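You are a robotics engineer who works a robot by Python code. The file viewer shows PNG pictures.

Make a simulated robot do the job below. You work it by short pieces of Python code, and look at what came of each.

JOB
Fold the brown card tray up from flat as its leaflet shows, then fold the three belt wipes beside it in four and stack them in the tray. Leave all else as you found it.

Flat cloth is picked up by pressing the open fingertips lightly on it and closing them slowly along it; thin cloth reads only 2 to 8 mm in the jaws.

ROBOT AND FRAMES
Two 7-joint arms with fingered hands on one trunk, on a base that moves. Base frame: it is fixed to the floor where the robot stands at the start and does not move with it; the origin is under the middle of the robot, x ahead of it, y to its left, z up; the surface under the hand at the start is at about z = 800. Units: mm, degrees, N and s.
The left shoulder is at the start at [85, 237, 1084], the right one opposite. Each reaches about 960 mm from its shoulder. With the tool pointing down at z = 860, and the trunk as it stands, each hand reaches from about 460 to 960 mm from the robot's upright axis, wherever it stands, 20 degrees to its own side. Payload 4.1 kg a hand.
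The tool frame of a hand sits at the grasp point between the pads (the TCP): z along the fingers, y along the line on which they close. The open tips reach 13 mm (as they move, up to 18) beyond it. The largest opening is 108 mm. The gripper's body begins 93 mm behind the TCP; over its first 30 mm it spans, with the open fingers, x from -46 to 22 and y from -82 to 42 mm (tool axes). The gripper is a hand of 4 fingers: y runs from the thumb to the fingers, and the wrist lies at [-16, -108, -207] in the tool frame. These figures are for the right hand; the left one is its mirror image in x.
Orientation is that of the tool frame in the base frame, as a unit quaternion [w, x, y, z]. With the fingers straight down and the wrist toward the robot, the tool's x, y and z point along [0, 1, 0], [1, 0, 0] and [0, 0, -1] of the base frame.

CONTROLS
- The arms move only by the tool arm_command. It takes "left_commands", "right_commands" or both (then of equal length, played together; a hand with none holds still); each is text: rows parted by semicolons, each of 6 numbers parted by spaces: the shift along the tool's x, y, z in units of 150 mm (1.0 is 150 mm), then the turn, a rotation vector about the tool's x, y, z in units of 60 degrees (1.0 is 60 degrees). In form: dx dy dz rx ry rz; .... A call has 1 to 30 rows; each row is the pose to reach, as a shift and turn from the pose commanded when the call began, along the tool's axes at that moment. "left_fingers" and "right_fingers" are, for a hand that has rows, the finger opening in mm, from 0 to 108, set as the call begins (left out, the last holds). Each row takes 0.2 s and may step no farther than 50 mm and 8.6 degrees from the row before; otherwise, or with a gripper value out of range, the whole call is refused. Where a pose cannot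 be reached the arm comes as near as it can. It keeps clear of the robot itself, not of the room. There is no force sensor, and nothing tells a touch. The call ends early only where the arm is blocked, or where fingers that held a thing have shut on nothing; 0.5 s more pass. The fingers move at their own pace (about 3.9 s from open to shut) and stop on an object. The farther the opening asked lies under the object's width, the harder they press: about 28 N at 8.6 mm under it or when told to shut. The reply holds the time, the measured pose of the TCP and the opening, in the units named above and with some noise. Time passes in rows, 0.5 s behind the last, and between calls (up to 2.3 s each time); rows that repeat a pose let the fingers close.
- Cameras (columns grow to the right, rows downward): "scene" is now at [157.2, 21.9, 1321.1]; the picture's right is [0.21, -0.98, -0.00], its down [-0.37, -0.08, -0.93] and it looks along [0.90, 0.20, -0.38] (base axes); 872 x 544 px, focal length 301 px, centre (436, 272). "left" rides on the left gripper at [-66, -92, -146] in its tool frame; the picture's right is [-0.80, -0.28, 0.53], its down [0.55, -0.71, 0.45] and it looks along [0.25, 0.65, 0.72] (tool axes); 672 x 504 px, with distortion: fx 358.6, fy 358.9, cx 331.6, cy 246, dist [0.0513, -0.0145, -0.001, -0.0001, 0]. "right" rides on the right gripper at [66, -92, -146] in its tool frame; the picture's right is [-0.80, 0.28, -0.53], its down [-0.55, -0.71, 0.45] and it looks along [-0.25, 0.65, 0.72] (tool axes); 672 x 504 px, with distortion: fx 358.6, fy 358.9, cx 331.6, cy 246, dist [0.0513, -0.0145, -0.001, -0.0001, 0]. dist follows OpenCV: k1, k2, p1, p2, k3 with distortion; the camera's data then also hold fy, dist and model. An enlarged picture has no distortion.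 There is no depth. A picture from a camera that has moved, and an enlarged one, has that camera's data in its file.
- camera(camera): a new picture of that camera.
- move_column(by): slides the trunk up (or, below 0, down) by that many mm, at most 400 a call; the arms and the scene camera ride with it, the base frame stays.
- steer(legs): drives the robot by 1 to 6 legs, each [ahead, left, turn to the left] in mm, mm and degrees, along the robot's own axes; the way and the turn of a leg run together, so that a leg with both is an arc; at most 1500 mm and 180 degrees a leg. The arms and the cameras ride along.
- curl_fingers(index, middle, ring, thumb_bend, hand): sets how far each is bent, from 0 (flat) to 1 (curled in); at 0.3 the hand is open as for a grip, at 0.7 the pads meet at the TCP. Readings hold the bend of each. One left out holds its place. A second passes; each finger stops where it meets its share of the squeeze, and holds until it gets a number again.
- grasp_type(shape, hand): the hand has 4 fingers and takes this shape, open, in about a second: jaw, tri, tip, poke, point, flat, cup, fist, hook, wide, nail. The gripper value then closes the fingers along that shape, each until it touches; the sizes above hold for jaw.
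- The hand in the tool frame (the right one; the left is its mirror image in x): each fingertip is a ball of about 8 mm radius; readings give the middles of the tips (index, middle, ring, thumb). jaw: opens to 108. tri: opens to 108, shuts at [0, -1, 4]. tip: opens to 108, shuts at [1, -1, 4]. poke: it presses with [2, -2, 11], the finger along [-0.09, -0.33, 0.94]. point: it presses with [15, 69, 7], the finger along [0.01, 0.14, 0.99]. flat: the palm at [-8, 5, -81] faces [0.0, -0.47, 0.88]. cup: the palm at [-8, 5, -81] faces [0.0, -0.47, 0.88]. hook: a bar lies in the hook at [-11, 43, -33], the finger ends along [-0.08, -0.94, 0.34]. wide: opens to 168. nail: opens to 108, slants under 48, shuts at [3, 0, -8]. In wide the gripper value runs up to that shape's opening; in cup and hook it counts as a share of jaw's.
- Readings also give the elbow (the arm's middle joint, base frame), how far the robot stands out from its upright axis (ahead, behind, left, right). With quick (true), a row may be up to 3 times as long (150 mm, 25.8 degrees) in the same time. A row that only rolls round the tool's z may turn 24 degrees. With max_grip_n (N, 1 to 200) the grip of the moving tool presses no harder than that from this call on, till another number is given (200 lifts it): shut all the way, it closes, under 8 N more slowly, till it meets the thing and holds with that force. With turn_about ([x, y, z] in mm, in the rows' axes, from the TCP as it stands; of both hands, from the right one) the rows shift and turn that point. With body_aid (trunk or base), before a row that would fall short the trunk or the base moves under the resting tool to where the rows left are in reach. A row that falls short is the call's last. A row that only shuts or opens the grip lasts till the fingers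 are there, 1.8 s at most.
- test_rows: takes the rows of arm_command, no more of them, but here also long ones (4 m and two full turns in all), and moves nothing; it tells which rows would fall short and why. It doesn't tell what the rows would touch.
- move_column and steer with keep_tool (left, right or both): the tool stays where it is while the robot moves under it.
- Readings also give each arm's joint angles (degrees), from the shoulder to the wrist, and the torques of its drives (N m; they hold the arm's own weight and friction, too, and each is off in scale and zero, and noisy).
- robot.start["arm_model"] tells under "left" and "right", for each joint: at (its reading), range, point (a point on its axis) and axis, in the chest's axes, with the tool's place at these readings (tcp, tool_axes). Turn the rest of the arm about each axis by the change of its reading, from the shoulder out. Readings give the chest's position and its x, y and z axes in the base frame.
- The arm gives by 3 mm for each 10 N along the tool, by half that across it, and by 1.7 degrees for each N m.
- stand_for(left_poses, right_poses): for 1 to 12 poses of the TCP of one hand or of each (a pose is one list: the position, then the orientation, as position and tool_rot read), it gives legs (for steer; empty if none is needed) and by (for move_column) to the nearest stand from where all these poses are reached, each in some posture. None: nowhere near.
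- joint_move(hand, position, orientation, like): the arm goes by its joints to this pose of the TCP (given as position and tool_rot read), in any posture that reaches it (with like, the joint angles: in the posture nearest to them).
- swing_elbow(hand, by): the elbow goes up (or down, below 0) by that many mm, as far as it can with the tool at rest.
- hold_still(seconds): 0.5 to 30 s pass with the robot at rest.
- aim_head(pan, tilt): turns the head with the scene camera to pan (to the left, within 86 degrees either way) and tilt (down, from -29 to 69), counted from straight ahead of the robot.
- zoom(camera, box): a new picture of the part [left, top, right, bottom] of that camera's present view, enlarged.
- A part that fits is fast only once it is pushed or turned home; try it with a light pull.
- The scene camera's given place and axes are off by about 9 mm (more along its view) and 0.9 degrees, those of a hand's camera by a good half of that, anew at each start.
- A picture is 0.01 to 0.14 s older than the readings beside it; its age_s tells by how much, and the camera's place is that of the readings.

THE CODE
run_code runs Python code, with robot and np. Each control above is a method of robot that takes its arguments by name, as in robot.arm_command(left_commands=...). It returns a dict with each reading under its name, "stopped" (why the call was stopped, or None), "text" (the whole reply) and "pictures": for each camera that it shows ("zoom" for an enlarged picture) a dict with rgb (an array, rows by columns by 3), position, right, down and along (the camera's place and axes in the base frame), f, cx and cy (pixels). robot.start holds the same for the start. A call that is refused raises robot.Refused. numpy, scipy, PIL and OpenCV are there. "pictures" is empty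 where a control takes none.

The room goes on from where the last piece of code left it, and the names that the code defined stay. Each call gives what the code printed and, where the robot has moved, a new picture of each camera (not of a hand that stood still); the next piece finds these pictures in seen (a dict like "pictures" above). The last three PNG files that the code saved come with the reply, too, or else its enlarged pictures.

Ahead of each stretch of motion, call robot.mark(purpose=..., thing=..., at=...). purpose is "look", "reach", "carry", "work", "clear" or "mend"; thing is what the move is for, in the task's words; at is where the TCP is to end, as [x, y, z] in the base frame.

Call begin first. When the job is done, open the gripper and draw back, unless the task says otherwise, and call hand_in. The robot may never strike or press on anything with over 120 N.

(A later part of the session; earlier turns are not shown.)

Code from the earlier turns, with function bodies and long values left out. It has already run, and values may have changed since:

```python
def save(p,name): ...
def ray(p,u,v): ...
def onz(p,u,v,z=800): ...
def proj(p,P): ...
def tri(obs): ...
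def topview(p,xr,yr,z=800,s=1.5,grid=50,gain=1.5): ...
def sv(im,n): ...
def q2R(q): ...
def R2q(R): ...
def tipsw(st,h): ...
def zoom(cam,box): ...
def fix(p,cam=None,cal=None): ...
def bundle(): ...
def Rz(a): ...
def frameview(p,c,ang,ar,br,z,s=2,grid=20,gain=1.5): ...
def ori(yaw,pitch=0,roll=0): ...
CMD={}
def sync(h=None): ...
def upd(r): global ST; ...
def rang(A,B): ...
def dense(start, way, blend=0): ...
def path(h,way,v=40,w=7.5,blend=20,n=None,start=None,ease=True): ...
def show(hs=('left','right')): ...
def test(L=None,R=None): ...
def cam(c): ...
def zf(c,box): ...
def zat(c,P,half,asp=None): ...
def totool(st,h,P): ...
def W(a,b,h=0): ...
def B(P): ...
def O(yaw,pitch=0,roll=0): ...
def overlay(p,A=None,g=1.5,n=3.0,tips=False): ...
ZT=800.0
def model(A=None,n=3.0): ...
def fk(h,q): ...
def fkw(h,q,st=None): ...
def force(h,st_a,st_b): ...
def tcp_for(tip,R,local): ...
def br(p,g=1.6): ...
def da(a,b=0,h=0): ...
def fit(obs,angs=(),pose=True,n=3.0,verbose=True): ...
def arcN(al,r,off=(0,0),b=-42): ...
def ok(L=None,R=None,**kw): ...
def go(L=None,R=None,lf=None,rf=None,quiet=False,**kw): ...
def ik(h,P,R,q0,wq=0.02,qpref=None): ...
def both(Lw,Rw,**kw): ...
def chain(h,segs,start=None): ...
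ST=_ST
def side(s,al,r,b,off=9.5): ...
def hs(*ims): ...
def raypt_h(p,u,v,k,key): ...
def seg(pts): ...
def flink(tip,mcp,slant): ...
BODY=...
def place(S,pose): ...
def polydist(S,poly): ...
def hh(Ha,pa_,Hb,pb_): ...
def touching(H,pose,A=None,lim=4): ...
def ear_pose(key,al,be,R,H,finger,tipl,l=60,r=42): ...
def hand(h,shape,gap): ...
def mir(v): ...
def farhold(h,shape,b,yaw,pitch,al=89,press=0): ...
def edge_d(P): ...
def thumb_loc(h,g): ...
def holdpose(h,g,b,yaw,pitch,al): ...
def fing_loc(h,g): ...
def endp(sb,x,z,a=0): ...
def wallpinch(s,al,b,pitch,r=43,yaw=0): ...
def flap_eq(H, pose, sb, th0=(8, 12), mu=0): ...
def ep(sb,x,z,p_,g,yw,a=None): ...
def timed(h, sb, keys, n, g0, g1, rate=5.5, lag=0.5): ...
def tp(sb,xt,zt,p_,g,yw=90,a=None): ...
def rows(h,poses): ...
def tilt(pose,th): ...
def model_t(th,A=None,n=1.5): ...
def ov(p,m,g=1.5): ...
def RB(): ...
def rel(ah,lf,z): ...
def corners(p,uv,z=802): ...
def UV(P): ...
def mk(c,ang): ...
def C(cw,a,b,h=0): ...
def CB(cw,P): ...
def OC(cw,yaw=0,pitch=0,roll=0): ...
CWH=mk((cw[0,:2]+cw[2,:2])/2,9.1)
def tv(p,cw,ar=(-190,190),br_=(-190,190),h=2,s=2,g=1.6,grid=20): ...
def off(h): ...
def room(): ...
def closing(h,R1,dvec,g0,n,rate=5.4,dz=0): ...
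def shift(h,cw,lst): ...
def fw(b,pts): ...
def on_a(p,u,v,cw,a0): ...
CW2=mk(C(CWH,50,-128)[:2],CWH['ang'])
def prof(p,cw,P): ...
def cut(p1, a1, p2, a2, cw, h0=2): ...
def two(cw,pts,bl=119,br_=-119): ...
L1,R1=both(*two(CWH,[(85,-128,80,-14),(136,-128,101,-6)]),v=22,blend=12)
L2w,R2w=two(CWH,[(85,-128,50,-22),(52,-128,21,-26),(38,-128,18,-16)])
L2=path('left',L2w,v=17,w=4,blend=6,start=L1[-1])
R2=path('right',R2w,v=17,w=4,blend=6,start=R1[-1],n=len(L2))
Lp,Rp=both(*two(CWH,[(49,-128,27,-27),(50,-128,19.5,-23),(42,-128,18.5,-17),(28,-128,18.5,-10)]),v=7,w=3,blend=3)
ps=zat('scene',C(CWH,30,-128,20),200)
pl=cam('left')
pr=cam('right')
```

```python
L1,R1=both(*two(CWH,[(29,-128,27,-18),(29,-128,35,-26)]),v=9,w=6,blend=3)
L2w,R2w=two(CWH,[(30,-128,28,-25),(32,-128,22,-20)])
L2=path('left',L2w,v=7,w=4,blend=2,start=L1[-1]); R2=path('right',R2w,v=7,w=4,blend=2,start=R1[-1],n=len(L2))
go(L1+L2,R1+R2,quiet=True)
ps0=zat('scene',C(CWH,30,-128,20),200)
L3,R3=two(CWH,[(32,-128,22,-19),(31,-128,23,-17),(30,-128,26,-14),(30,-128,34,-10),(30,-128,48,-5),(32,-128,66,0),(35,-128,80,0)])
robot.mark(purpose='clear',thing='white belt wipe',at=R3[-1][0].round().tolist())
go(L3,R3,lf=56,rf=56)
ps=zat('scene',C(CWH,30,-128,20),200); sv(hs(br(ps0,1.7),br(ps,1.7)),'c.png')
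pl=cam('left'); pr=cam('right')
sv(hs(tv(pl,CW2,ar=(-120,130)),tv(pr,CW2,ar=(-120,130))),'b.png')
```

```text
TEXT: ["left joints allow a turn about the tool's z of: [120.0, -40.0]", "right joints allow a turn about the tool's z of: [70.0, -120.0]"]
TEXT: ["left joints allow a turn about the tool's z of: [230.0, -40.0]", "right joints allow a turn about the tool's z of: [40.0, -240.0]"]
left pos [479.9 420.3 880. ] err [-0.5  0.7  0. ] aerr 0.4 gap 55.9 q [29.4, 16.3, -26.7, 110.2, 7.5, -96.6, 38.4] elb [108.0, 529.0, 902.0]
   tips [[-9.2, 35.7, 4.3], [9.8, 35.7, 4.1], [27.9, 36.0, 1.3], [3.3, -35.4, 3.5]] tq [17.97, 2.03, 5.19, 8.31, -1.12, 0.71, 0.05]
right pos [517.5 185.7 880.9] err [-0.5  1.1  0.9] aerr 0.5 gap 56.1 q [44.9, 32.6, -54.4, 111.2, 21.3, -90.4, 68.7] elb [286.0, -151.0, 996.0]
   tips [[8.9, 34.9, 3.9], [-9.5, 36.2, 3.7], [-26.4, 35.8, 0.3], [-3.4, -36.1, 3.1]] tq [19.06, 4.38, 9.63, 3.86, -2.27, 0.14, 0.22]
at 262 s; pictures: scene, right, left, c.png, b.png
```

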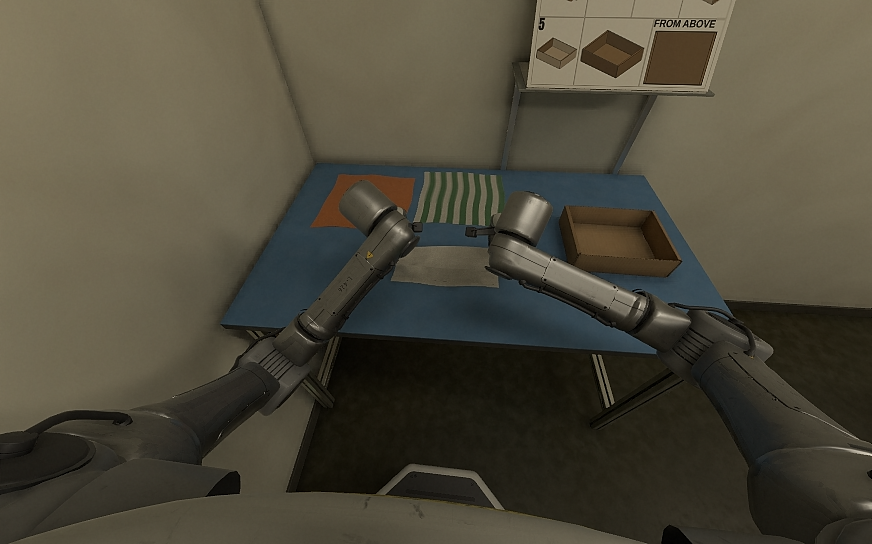

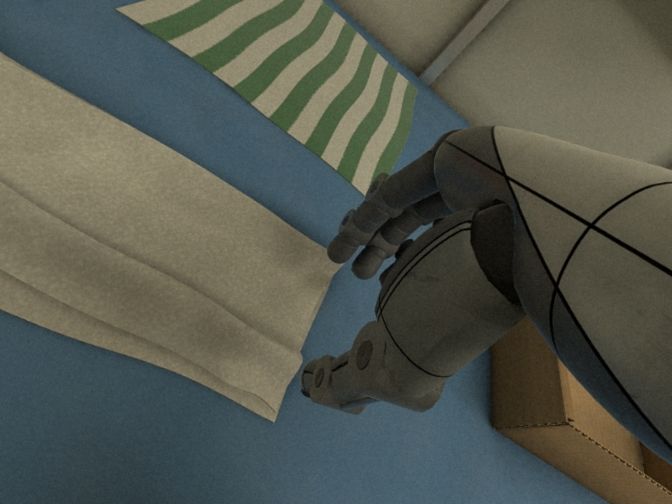

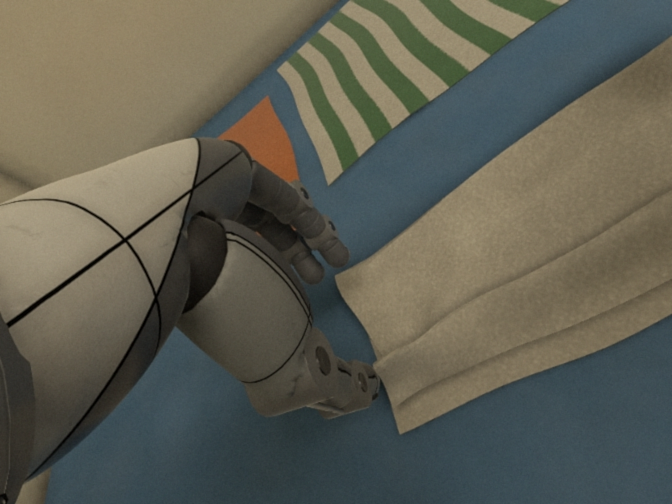

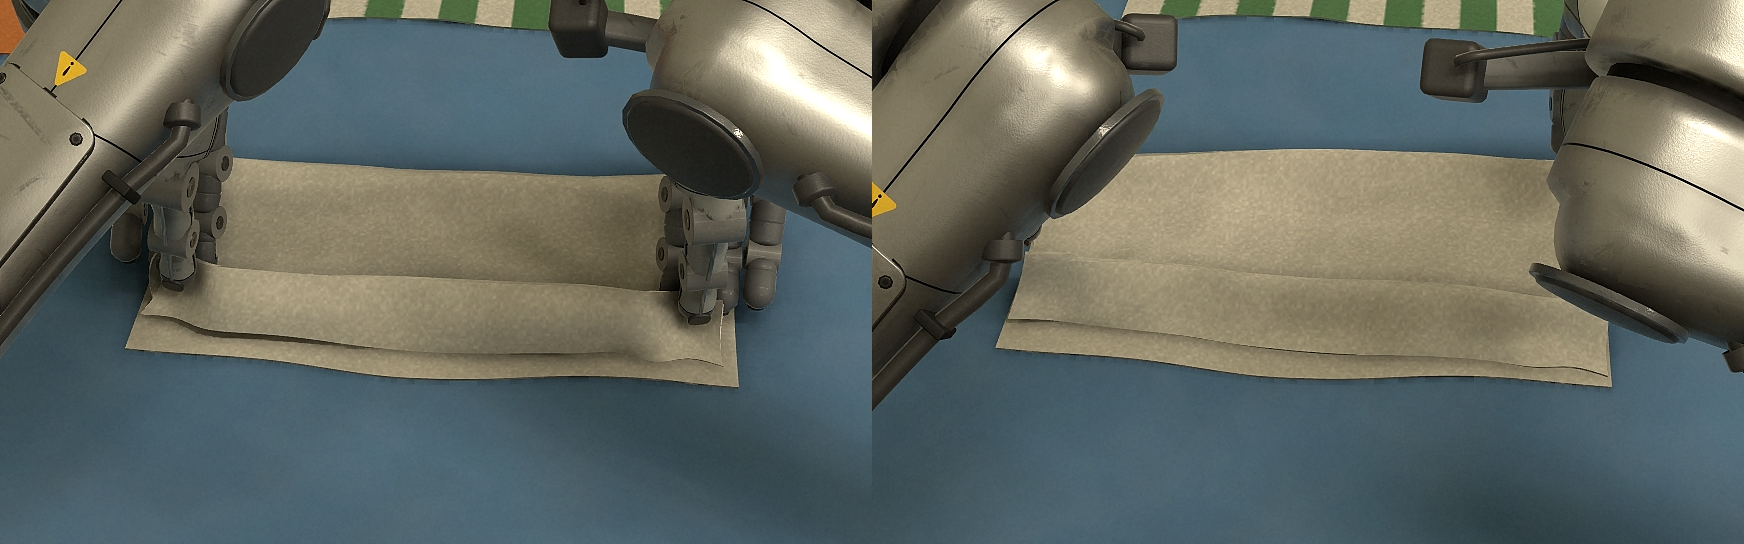

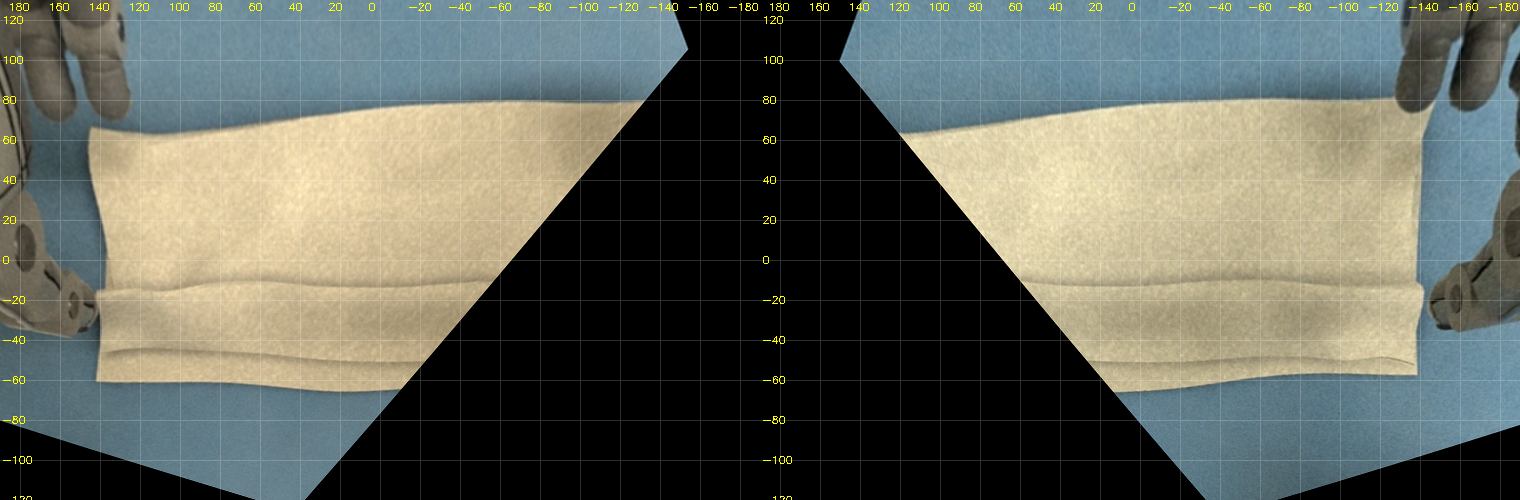

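```python
print(BODY.round())
HLg=hand('left','jaw',56); HRg=hand('right','jaw',56)
def face(cw,aL,aR,bL,bR,h,pt=1,rollR=3,hR=None,ptR=None):
    return (C(cw,aL,bL,h),OC(cw,-90,pt)),(C(cw,aR,bR,h if hR is None else hR),OC(cw,90,pt if ptR is None else ptR,rollR))
Lg,Rg=face(CW2,-34,55,-2,5,30)
print('R up axis',(-Rg[1][:,2]@Rz(CW2['ang'])).round(3))
Lw=[(C(CW2,-30,60,70),OC(CW2,-55,1)),(C(CW2,-34,5,48),OC(CW2,-86,1)),Lg]
Rw=[(C(CW2,35,-60,70),OC(CW2,55,1,2)),(C(CW2,55,-3,48),OC(CW2,86,1,3)),Rg]
Lp,Rp=both(Lw,Rw,v=30,w=8,blend=12); print(len(Lp),[round(hh(HLg,l,HRg,r_)) for l,r_ in zip(Lp,Rp)]); print(ok(Lp,Rp))
q,e=ik('left',*Lg,ST['left_joint angles']); print(q,e,UV(fkw('left',q)[2][3]))
```

```text
[[ -10.   12.  -96.   26.]
 [ -10.    8.  -98.   27.]
 [ -10.    4. -100.   28.]
 [ -11.   -0. -102.   28.]
 [ -11.   -4. -104.   29.]
 [ -11.   -9. -107.   30.]
 [ -11.  -13. -109.   31.]
 [ -12.  -17. -111.   31.]
 [ -12.  -21. -113.   32.]
 [ -12.  -25. -115.   33.]
 [ -12.  -25. -115.   33.]
 [ -12.  -29. -118.   33.]
 [ -12.  -32. -121.   33.]
 [ -13.  -36. -124.   33.]
 [ -13.  -40. -126.   33.]
 [ -13.  -44. -129.   33.]
 [ -14.  -48. -132.   33.]
 [ -14.  -51. -135.   33.]
 [ -14.  -55. -138.   33.]
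 [ -14.  -55. -138.   33.]
 [ -14.  -58. -142.   34.]
 [ -14.  -61. -145.   35.]
 [ -15.  -63. -149.   35.]
 [ -15.  -66. -152.   36.]
 [ -15.  -69. -156.   37.]
 [ -15.  -72. -159.   38.]
 [ -16.  -74. -163.   38.]
 [ -16.  -77. -166.   39.]
 [ -16.  -80. -170.   40.]
 [ -16.  -80. -170.   40.]
 [ -16.  -83. -174.   42.]
 [ -16.  -86. -177.   43.]
 [ -16.  -88. -181.   44.]
 [ -16.  -91. -185.   46.]
 [ -16.  -94. -188.   48.]
 [ -16.  -97. -192.   49.]
 [ -16. -100. -196.   50.]
 [ -16. -102. -200.   52.]
 [ -16. -105. -203.   54.]
 [ -16. -108. -207.   55.]
 [ -16. -108. -207.   55.]
 [ -16. -111. -210.   55.]
 [ -16. -113. -214.   55.]
 [ -16. -116. -217.   55.]
 [ -16. -118. -221.   55.]
 [ -16. -121. -224.   55.]
 [ -16. -124. -228.   55.]
 [ -16. -126. -231.   55.]
 [ -16. -129. -234.   55.]
 [ -16. -132. -238.   55.]
 [ -16. -134. -241.   55.]
 [ -16. -137. -245.   55.]
 [ -16. -140. -248.   55.]
 [ -16. -142. -252.   55.]
 [ -16. -145. -255.   55.]
 [ -16. -147. -259.   55.]
 [ -16. -150. -262.   55.]
 [  68. -100. -155.   26.]
 [  64.  -99. -156.   25.]
 [  59.  -98. -157.   23.]
 [  55.  -97. -158.   22.]
 [  51.  -96. -159.   21.]
 [  46.  -95. -160.   20.]
 [  42.  -95. -160.   18.]
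 [  37.  -94. -161.   17.]
 [  33.  -93. -162.   16.]
 [  29.  -92. -163.   15.]
 [  24.  -91. -164.   13.]
 [  20.  -90. -165.   12.]]
R up axis [ 0.052 -0.017  0.998]
13 [57, 71, 87, 105, 86, 69, 56, 37, 22, 21, 26, 27, 30]
(True, ['every row is in reach'])
[ 39.  13. -23.  90.  59. -91. -44.] 0.0 [[-98. 948.]]
at 262 s; pictures: scene
```

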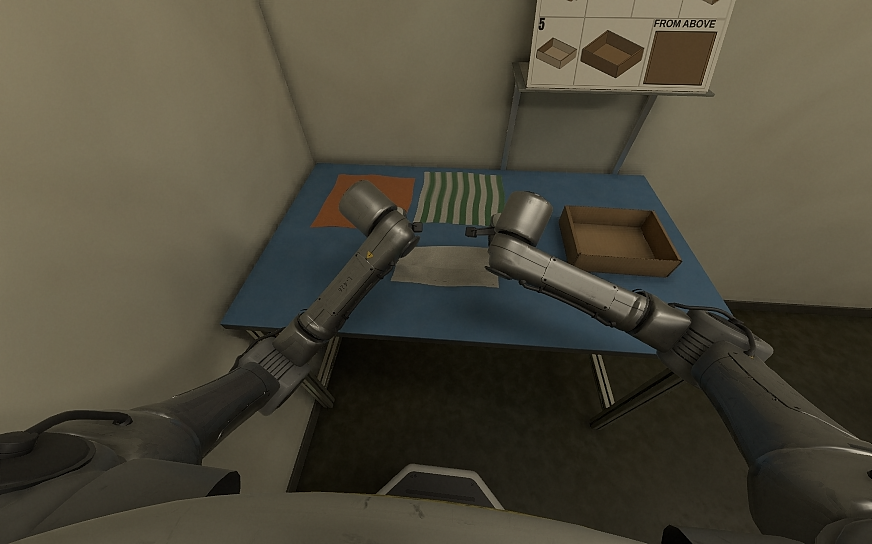

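```python
Lg,Rg=face(CW2,-34,55,-2.5,4,28)
Lp,Rp=both(Lw[:-1]+[Lg],Rw[:-1]+[Rg],v=30,w=8,blend=12)
robot.mark(purpose='reach',thing='white belt wipe, middle of the half-folded strip',at=C(CW2,55,4,11).round().tolist())
go(Lp,Rp); room()
sl=dict(ST); sr=dict(ST); oL,oR=off('left'),off('right')
def down(g,o,hs_): return [(np.r_[g[0][:2],ZT+h]-o,g[1]) for h in hs_]
go(down(Lg,oL,(21,15.5,12,10.5)),down(Rg,oR,(21,15.5,12,10.5)))
print(force('left',sl,ST),force('right',sr,ST))
print(CB(CW2,tipsw(ST,'left')).round(1),CB(CW2,tipsw(ST,'right')).round(1))
ps=zat('scene',C(CW2,10,0,10),190); sv(br(ps,1.7),'c.png')
```

```text
TEXT: ["left joints allow a turn about the tool's z of: [60.0, -140.0]", "right joints allow a turn about the tool's z of: [80.0, -10.0]"]
left pos [480.2 298.1 828. ] err [-0.6  1.5  0. ] aerr 0.2 gap 55.9 q [42.4, 23.0, -35.6, 92.8, 69.2, -79.9, -38.1] elb [172.0, 561.0, 968.0]
   tips [[-9.2, 35.7, 4.3], [9.8, 35.7, 4.1], [27.9, 36.0, 1.3], [3.3, -35.4, 3.5]] tq [21.39, 3.32, 7.97, 7.33, -0.24, 0.68, 0.17]
right pos [566.9 318.7 828.3] err [-0.8  1.6  0.3] aerr 0.1 gap 56.1 q [66.0, 18.2, -55.8, 58.0, 92.9, -65.2, -49.6] elb [348.0, -12.0, 1083.0]
   tips [[8.9, 34.9, 3.9], [-9.5, 36.2, 3.7], [-26.4, 35.8, 0.3], [-3.4, -36.1, 3.1]] tq [25.5, 5.59, 9.0, 3.52, -0.65, 0.38, 0.2]
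elbows [[-82.0, 1002.0], [-9.0, 407.0]] 968.0 1083.0 stands out [790.0, 290.0, 420.0, 340.0]
TEXT: ["left joints allow a turn about the tool's z of: [60.0, -130.0]", "right joints allow a turn about the tool's z of: [80.0, -10.0]"]
left pos [481.1 296.2 813.8] err [-0.4  1.   3.3] aerr 0.4 gap 56.1 q [41.9, 22.3, -36.3, 90.9, 68.5, -78.4, -39.5] elb [170.0, 557.0, 964.0]
   tips [[-9.2, 35.7, 4.3], [9.8, 35.7, 4.1], [27.9, 36.0, 1.3], [3.3, -35.4, 3.5]] tq [18.02, 3.4, 4.76, 5.18, -0.05, 0.15, 0.09]
right pos [567.6 318.2 815.8] err [-0.9  2.6  5.6] aerr 0.5 gap 55.9 q [65.4, 16.9, -55.3, 55.0, 93.2, -64.8, -52.5] elb [345.0, -5.0, 1077.0]
   tips [[8.9, 34.9, 3.9], [-9.5, 36.2, 3.7], [-26.4, 35.8, 0.3], [-2.9, -35.3, 3.5]] tq [19.81, 4.57, 5.37, 1.99, -1.72, 0.06, -0.01]
[0.5 1.4 8. ] [-1.9  0.1 10.8]
[[-42.9 -38.8  10.1]
 [-23.9 -38.7  10.4]
 [ -5.8 -38.9  13.4]
 [-30.5  32.4   9.7]] [[ 46.   40.   13.2]
 [ 64.4  41.4  12.6]
 [ 81.4  40.9  15.2]
 [ 57.8 -30.1  11.3]]
at 266 s; pictures: scene, right, left, c.png
```

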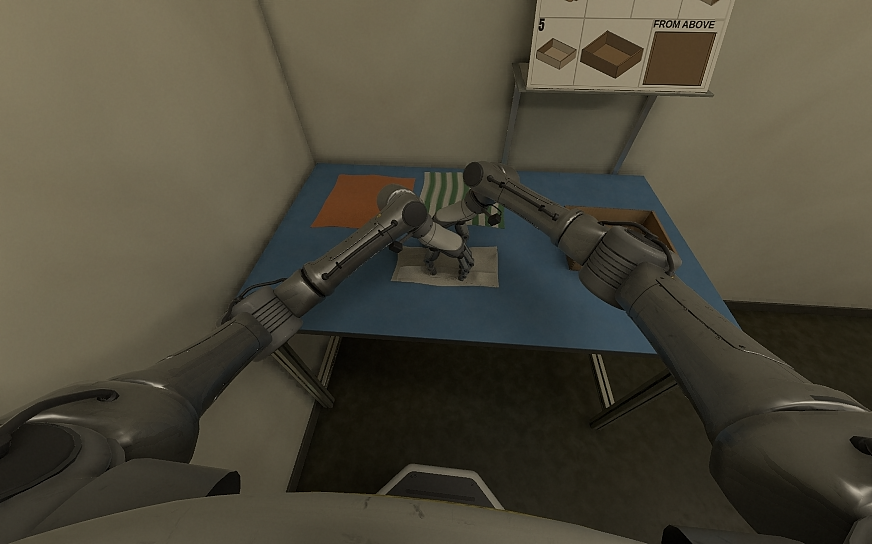

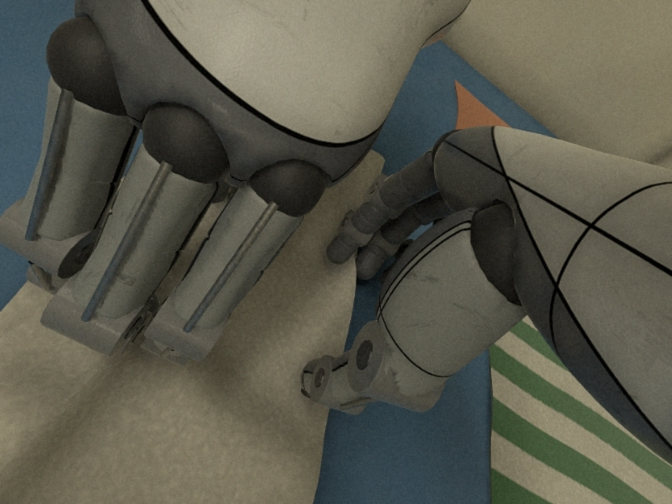

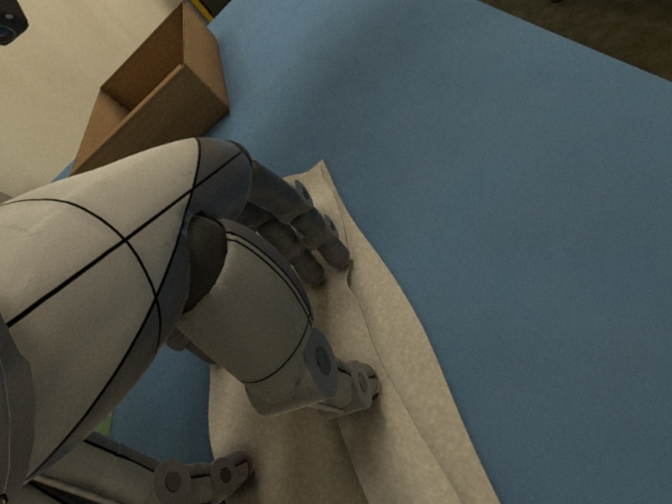

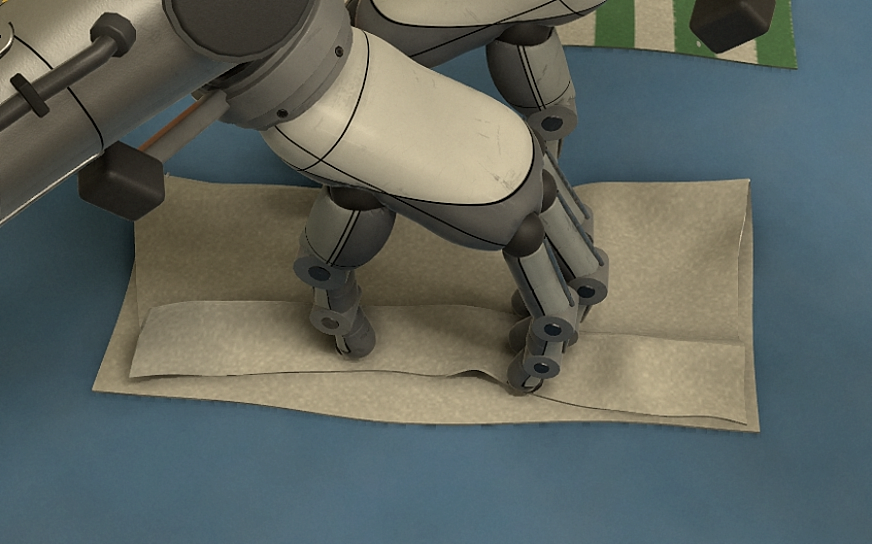

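```python
Lp=closing('left',OC(CW2,-90,1.6),[0,0,0],56,12); Rp=closing('right',OC(CW2,90,0.3,3),[0,0,0],56,12,dz=0.8)
try: go(Lp,Rp,lf=0,rf=0)
except RuntimeError as e: print(e); sync()
print(force('left',sl,ST),force('right',sr,ST))
print(CB(CW2,tipsw(ST,'left')).round(1),CB(CW2,tipsw(ST,'right')).round(1))
ps=zat('scene',C(CW2,10,0,10),190); sv(br(ps,1.7),'c.png')
a=zat('left',ST['left_position'],100); b=zat('right',ST['right_position'],100)
sv(hs(br(a,1.6),br(b,1.8)),'a.png')
```

```text
TEXT: ["left joints allow a turn about the tool's z of: [60.0, -130.0]", "right joints allow a turn about the tool's z of: [80.0, -10.0]"]
left pos [481.6 296.  812.5] err [0.1 0.8 2. ] aerr 0.2 gap 5.5 q [41.8, 22.3, -36.0, 90.7, 69.0, -78.2, -40.1] elb [170.0, 557.0, 963.0]
   tips [[-8.0, -1.4, -0.1], [10.6, 0.2, 2.9], [28.3, -0.3, 0.0], [-1.2, -12.4, 0.7]] tq [18.7, 3.92, 6.14, 6.36, -0.14, 0.35, 0.11]
right pos [568.9 316.3 815.2] err [0.4 0.7 4.2] aerr 0.6 gap 0.9 q [65.9, 16.7, -56.1, 54.9, 92.2, -65.2, -51.2] elb [346.0, -3.0, 1080.0]
   tips [[7.2, -3.0, 0.9], [-7.2, 3.0, 4.0], [-26.5, 0.5, -0.1], [-0.2, -16.1, 1.6]] tq [21.96, 2.88, 6.11, 2.55, -0.44, 0.46, 0.03]
[0.4 0.6 4.5] [ 0.1 -3.2  8.6]
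[[-41.3  -1.8  12.5]
 [-22.7  -3.5   9.6]
 [ -5.   -3.   12.5]
 [-34.5   9.1  11.4]] [[ 48.8   0.   14.6]
 [ 63.1   6.   10.9]
 [ 82.5   3.4  14.1]
 [ 56.2 -13.1  13.6]]
at 269 s; pictures: scene, right, left, c.png, a.png
```

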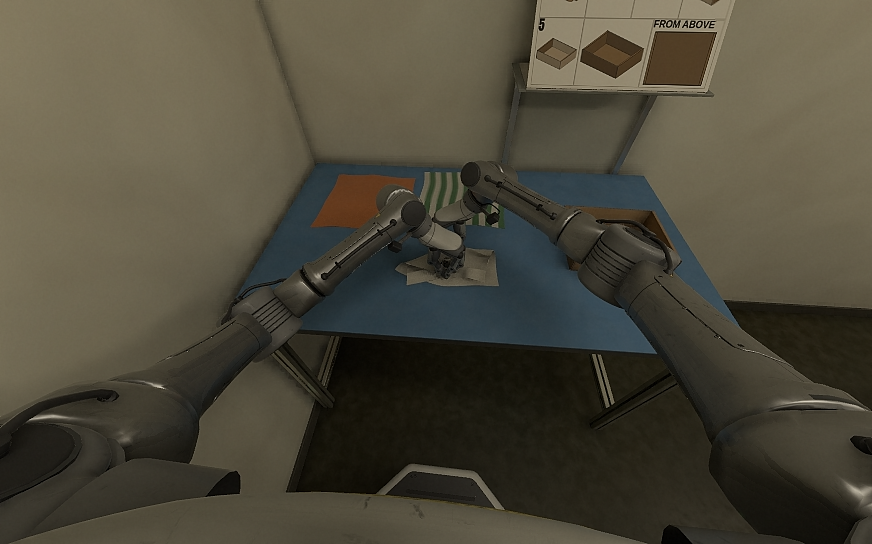

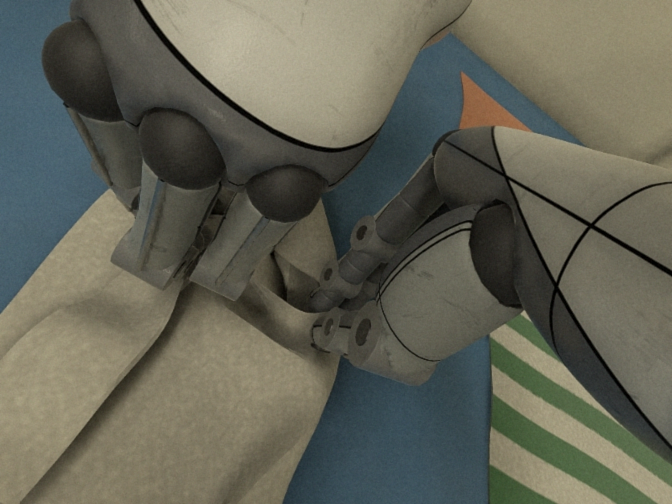

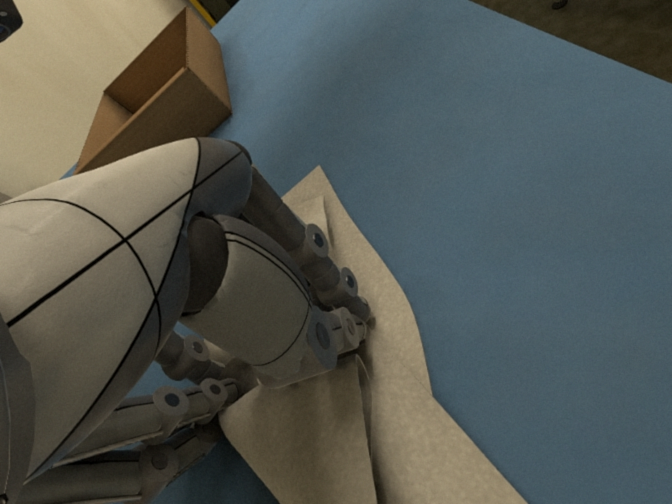

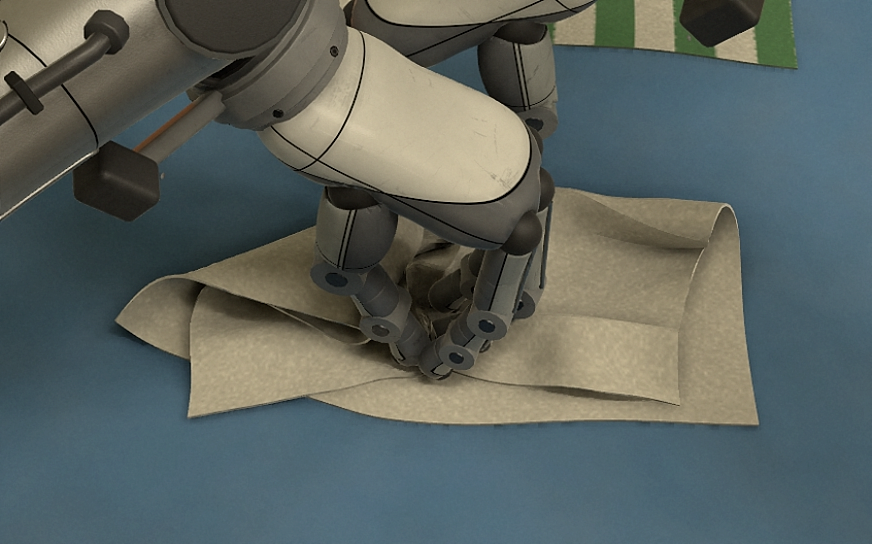

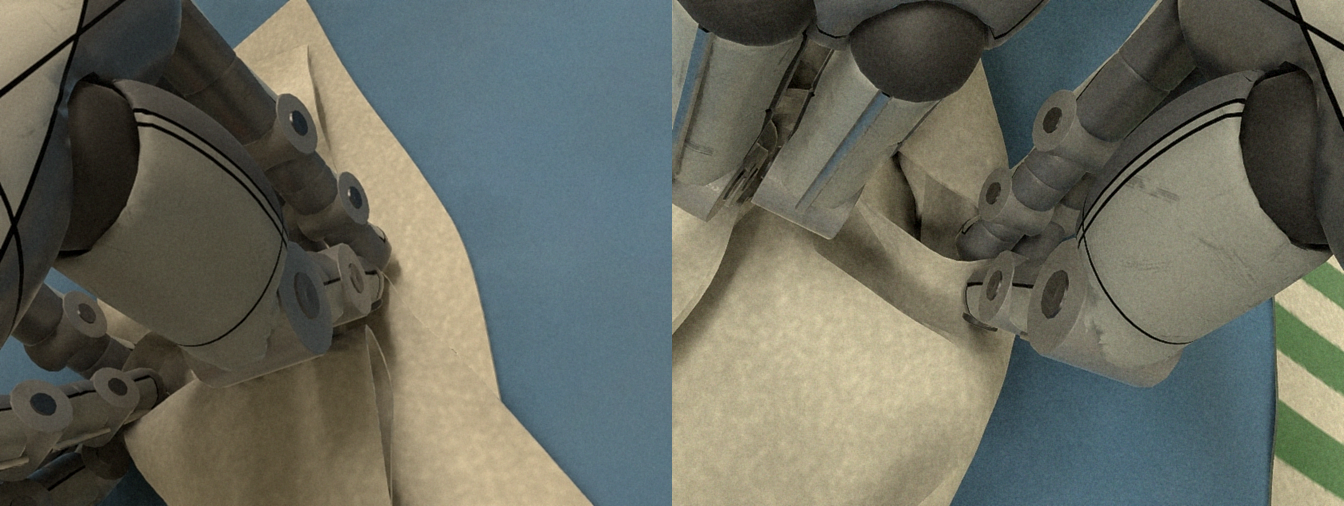

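```python
pl=cam('left'); pr=cam('right')
sv(hs(tv(ps,CW2,ar=(-110,130)),tv(pr,CW2,ar=(-110,130))),'b.png')
z1=zat('scene',C(CW2,0,70,10),90); z2=zat('scene',C(CW2,0,-70,10),90); sv(hs(br(z1,1.8),br(z2,1.8)),'a.png')
sv(hs(br(pl,1.7),br(pr,1.9)),'c.png')
```

```text
at 269 s; pictures: b.png, a.png, c.png
```

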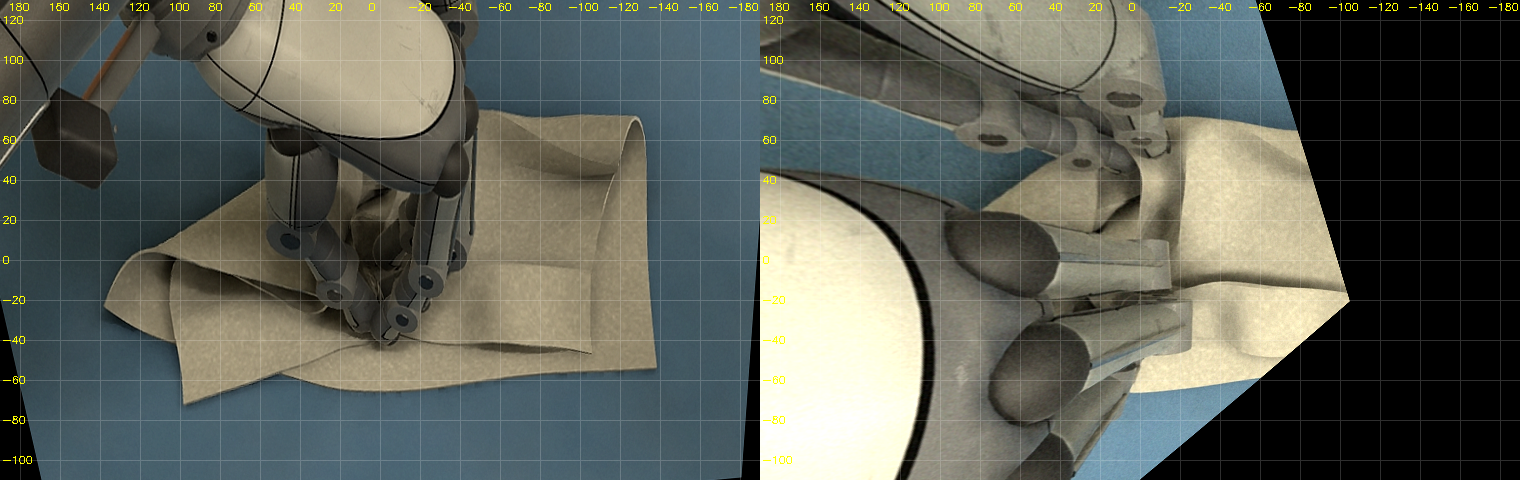

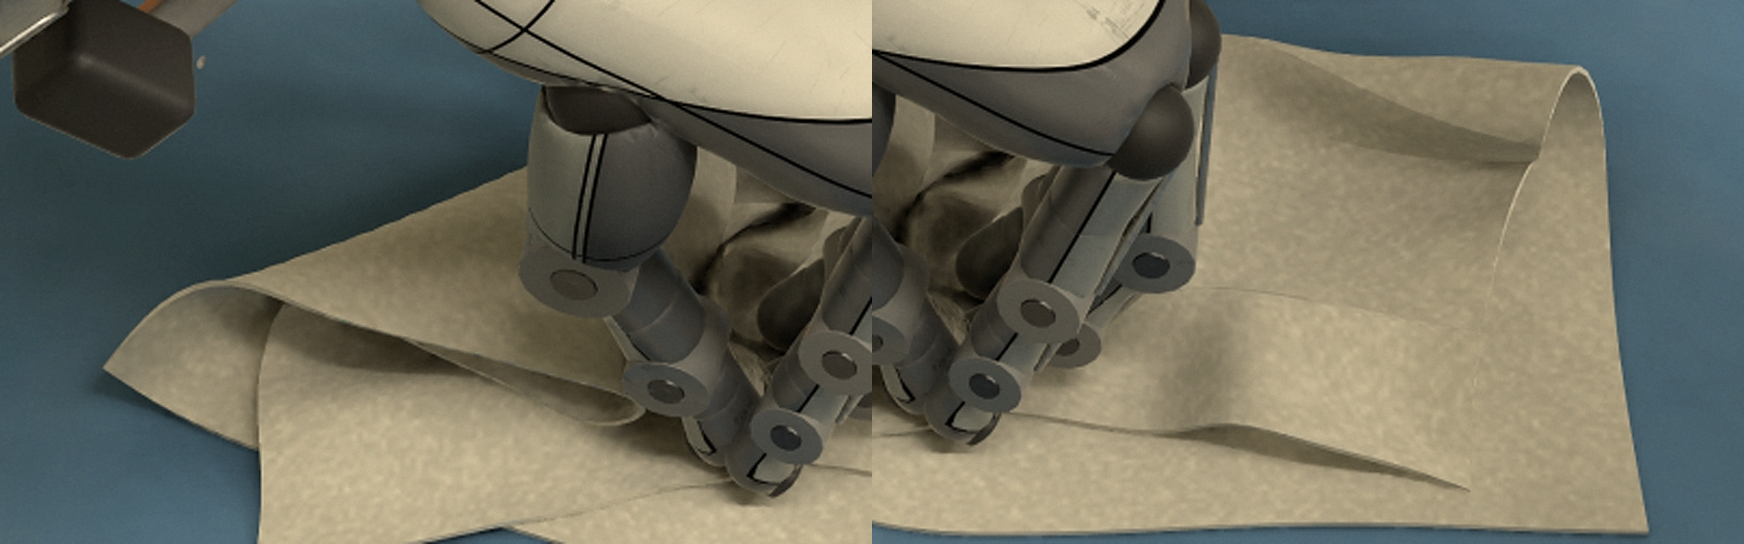

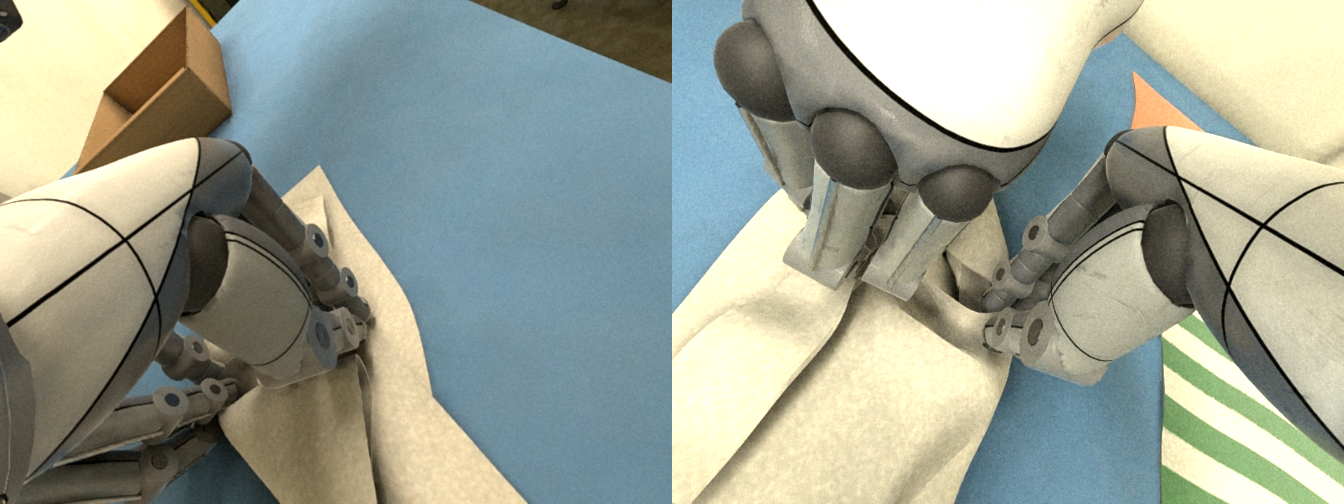

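```python
robot.mark(purpose='mend',thing='white belt wipe, bunched top layer',at=CMD['right'][0].round().tolist())
Lp=closing('left',OC(CW2,-90,1.3),[0,0,0],56,9,dz=0.5); Rp=closing('right',OC(CW2,90,0.3,3),[0,0,0],56,9,dz=0.7)
go(Lp,Rp,lf=62,rf=62)
ps0=zat('scene',C(CW2,10,0,10),190)
Lp=shift('left',CW2,[(0,0,5),(0,0,14),(0,0,26),(0,0,36)]); Rp=shift('right',CW2,[(0,0,5),(0,0,14),(0,0,26),(0,0,36)])
go(Lp,Rp)
ps=zat('scene',C(CW2,10,0,10),190); sv(hs(br(ps0,1.7),br(ps,1.7)),'c.png')
pl=cam('left'); pr=cam('right')
sv(hs(tv(ps,CW2,ar=(-110,130)),tv(pr,CW2,ar=(-110,130))),'b.png')
```

```text
TEXT: ["left joints allow a turn about the tool's z of: [60.0, -130.0]", "right joints allow a turn about the tool's z of: [80.0, -10.0]"]
left pos [481.2 296.  813.4] err [-0.3  0.8  2.4] aerr 0.2 gap 28.3 q [41.9, 22.3, -36.1, 91.0, 68.8, -78.5, -39.6] elb [170.0, 557.0, 964.0]
   tips [[-9.2, 18.8, 3.2], [10.1, 24.5, 4.2], [27.7, 18.2, 0.2], [0.1, -17.6, 2.3]] tq [19.04, 4.65, 6.37, 5.62, -0.53, 0.04, -0.06]
right pos [568.  317.9 813.6] err [-0.5  2.3  1.9] aerr 0.2 gap 34.5 q [65.7, 16.7, -56.0, 55.0, 92.4, -65.0, -51.4] elb [346.0, -3.0, 1078.0]
   tips [[8.0, 25.8, 3.8], [-9.7, 24.7, 4.1], [-27.8, 20.8, -0.2], [-1.5, -20.1, 2.1]] tq [23.66, 5.86, 7.47, 1.98, -1.3, -0.07, 0.11]
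TEXT: ["left joints allow a turn about the tool's z of: [60.0, -140.0]", "right joints allow a turn about the tool's z of: [80.0, -20.0]"]
left pos [481.  297.2 847.2] err [-0.5  2.   0.2] aerr 0.2 gap 55.2 q [43.6, 23.5, -34.9, 94.2, 70.1, -81.2, -36.2] elb [177.0, 564.0, 975.0]
   tips [[-8.4, 36.6, 4.5], [10.2, 37.1, 3.7], [27.9, 38.0, -0.7], [4.3, -37.4, 3.3]] tq [21.57, 3.44, 7.4, 6.28, -0.16, 0.7, 0.01]
right pos [568.8 317.3 847.9] err [0.3 1.7 0.2] aerr 0.3 gap 59.8 q [67.7, 19.6, -56.9, 60.0, 93.8, -65.8, -47.3] elb [354.0, -17.0, 1096.0]
   tips [[9.6, 37.8, 5.6], [-10.9, 38.9, 5.4], [-26.7, 39.3, 1.5], [-4.4, -37.8, 3.1]] tq [26.09, 5.28, 9.27, 2.66, -0.53, 0.27, 0.23]
at 273 s; pictures: scene, right, left, c.png, b.png
```

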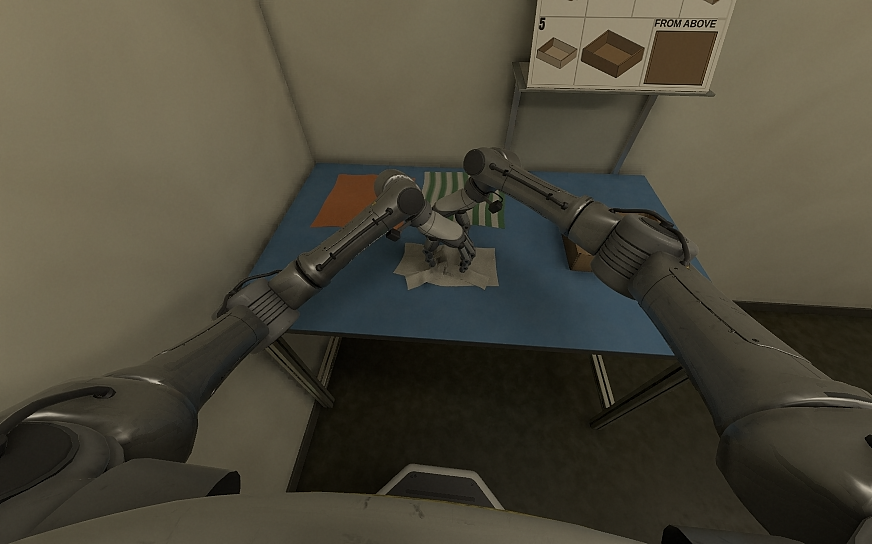

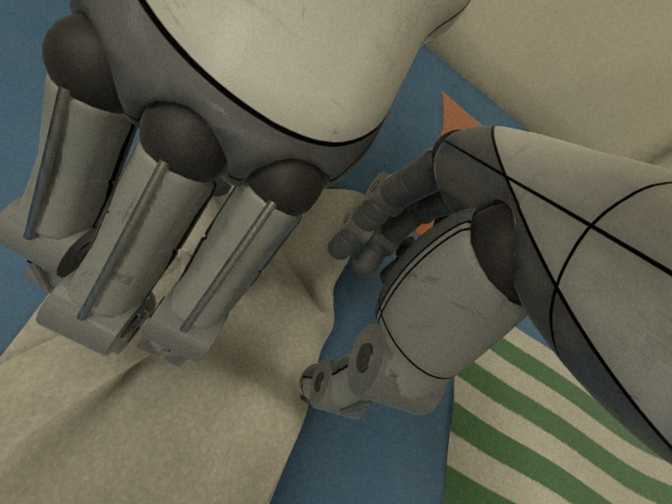

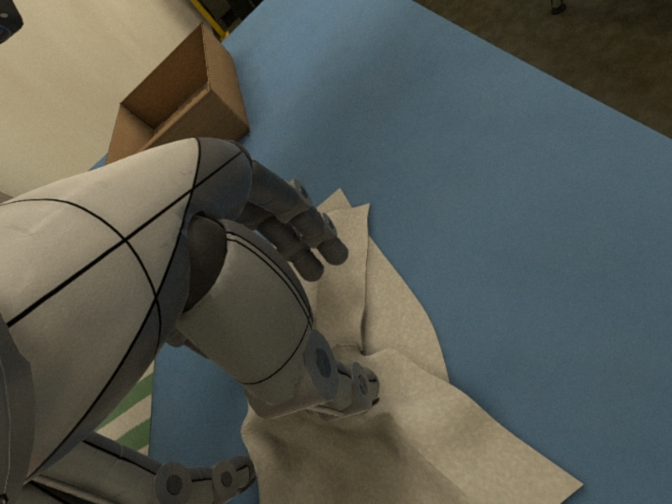

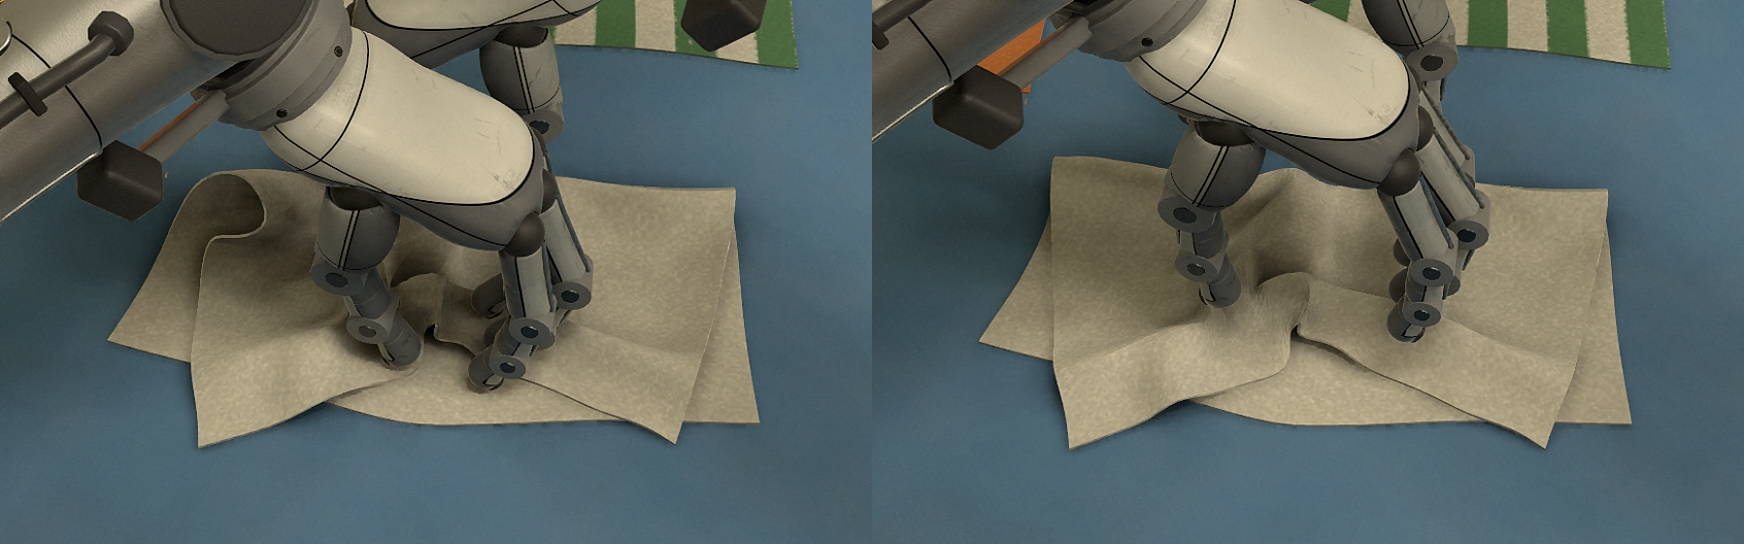

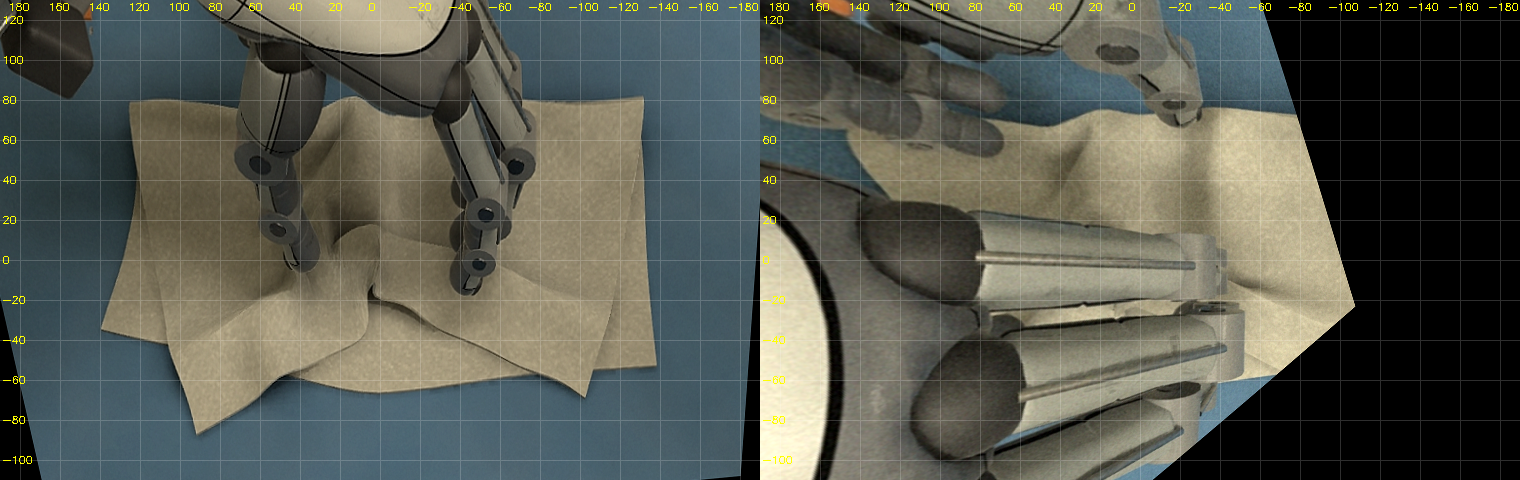

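```python
zl=zat('left',C(CW2,-45,0,3),85); zs=zat('scene',C(CW2,-35,0,3),85); zr=zat('right',C(CW2,60,0,8),85)
sv(hs(tv(zl,CW2,ar=(-90,10),br_=(-70,70),s=5,grid=10),tv(zs,CW2,ar=(-90,10),br_=(-70,70),s=5,grid=10)),'a.png')
sv(hs(br(zr,1.9),tv(zr,CW2,ar=(10,110),br_=(-70,70),s=5,grid=10,h=8,g=1.9)),'b.png')
```

```text
at 273 s; pictures: a.png, b.png
```

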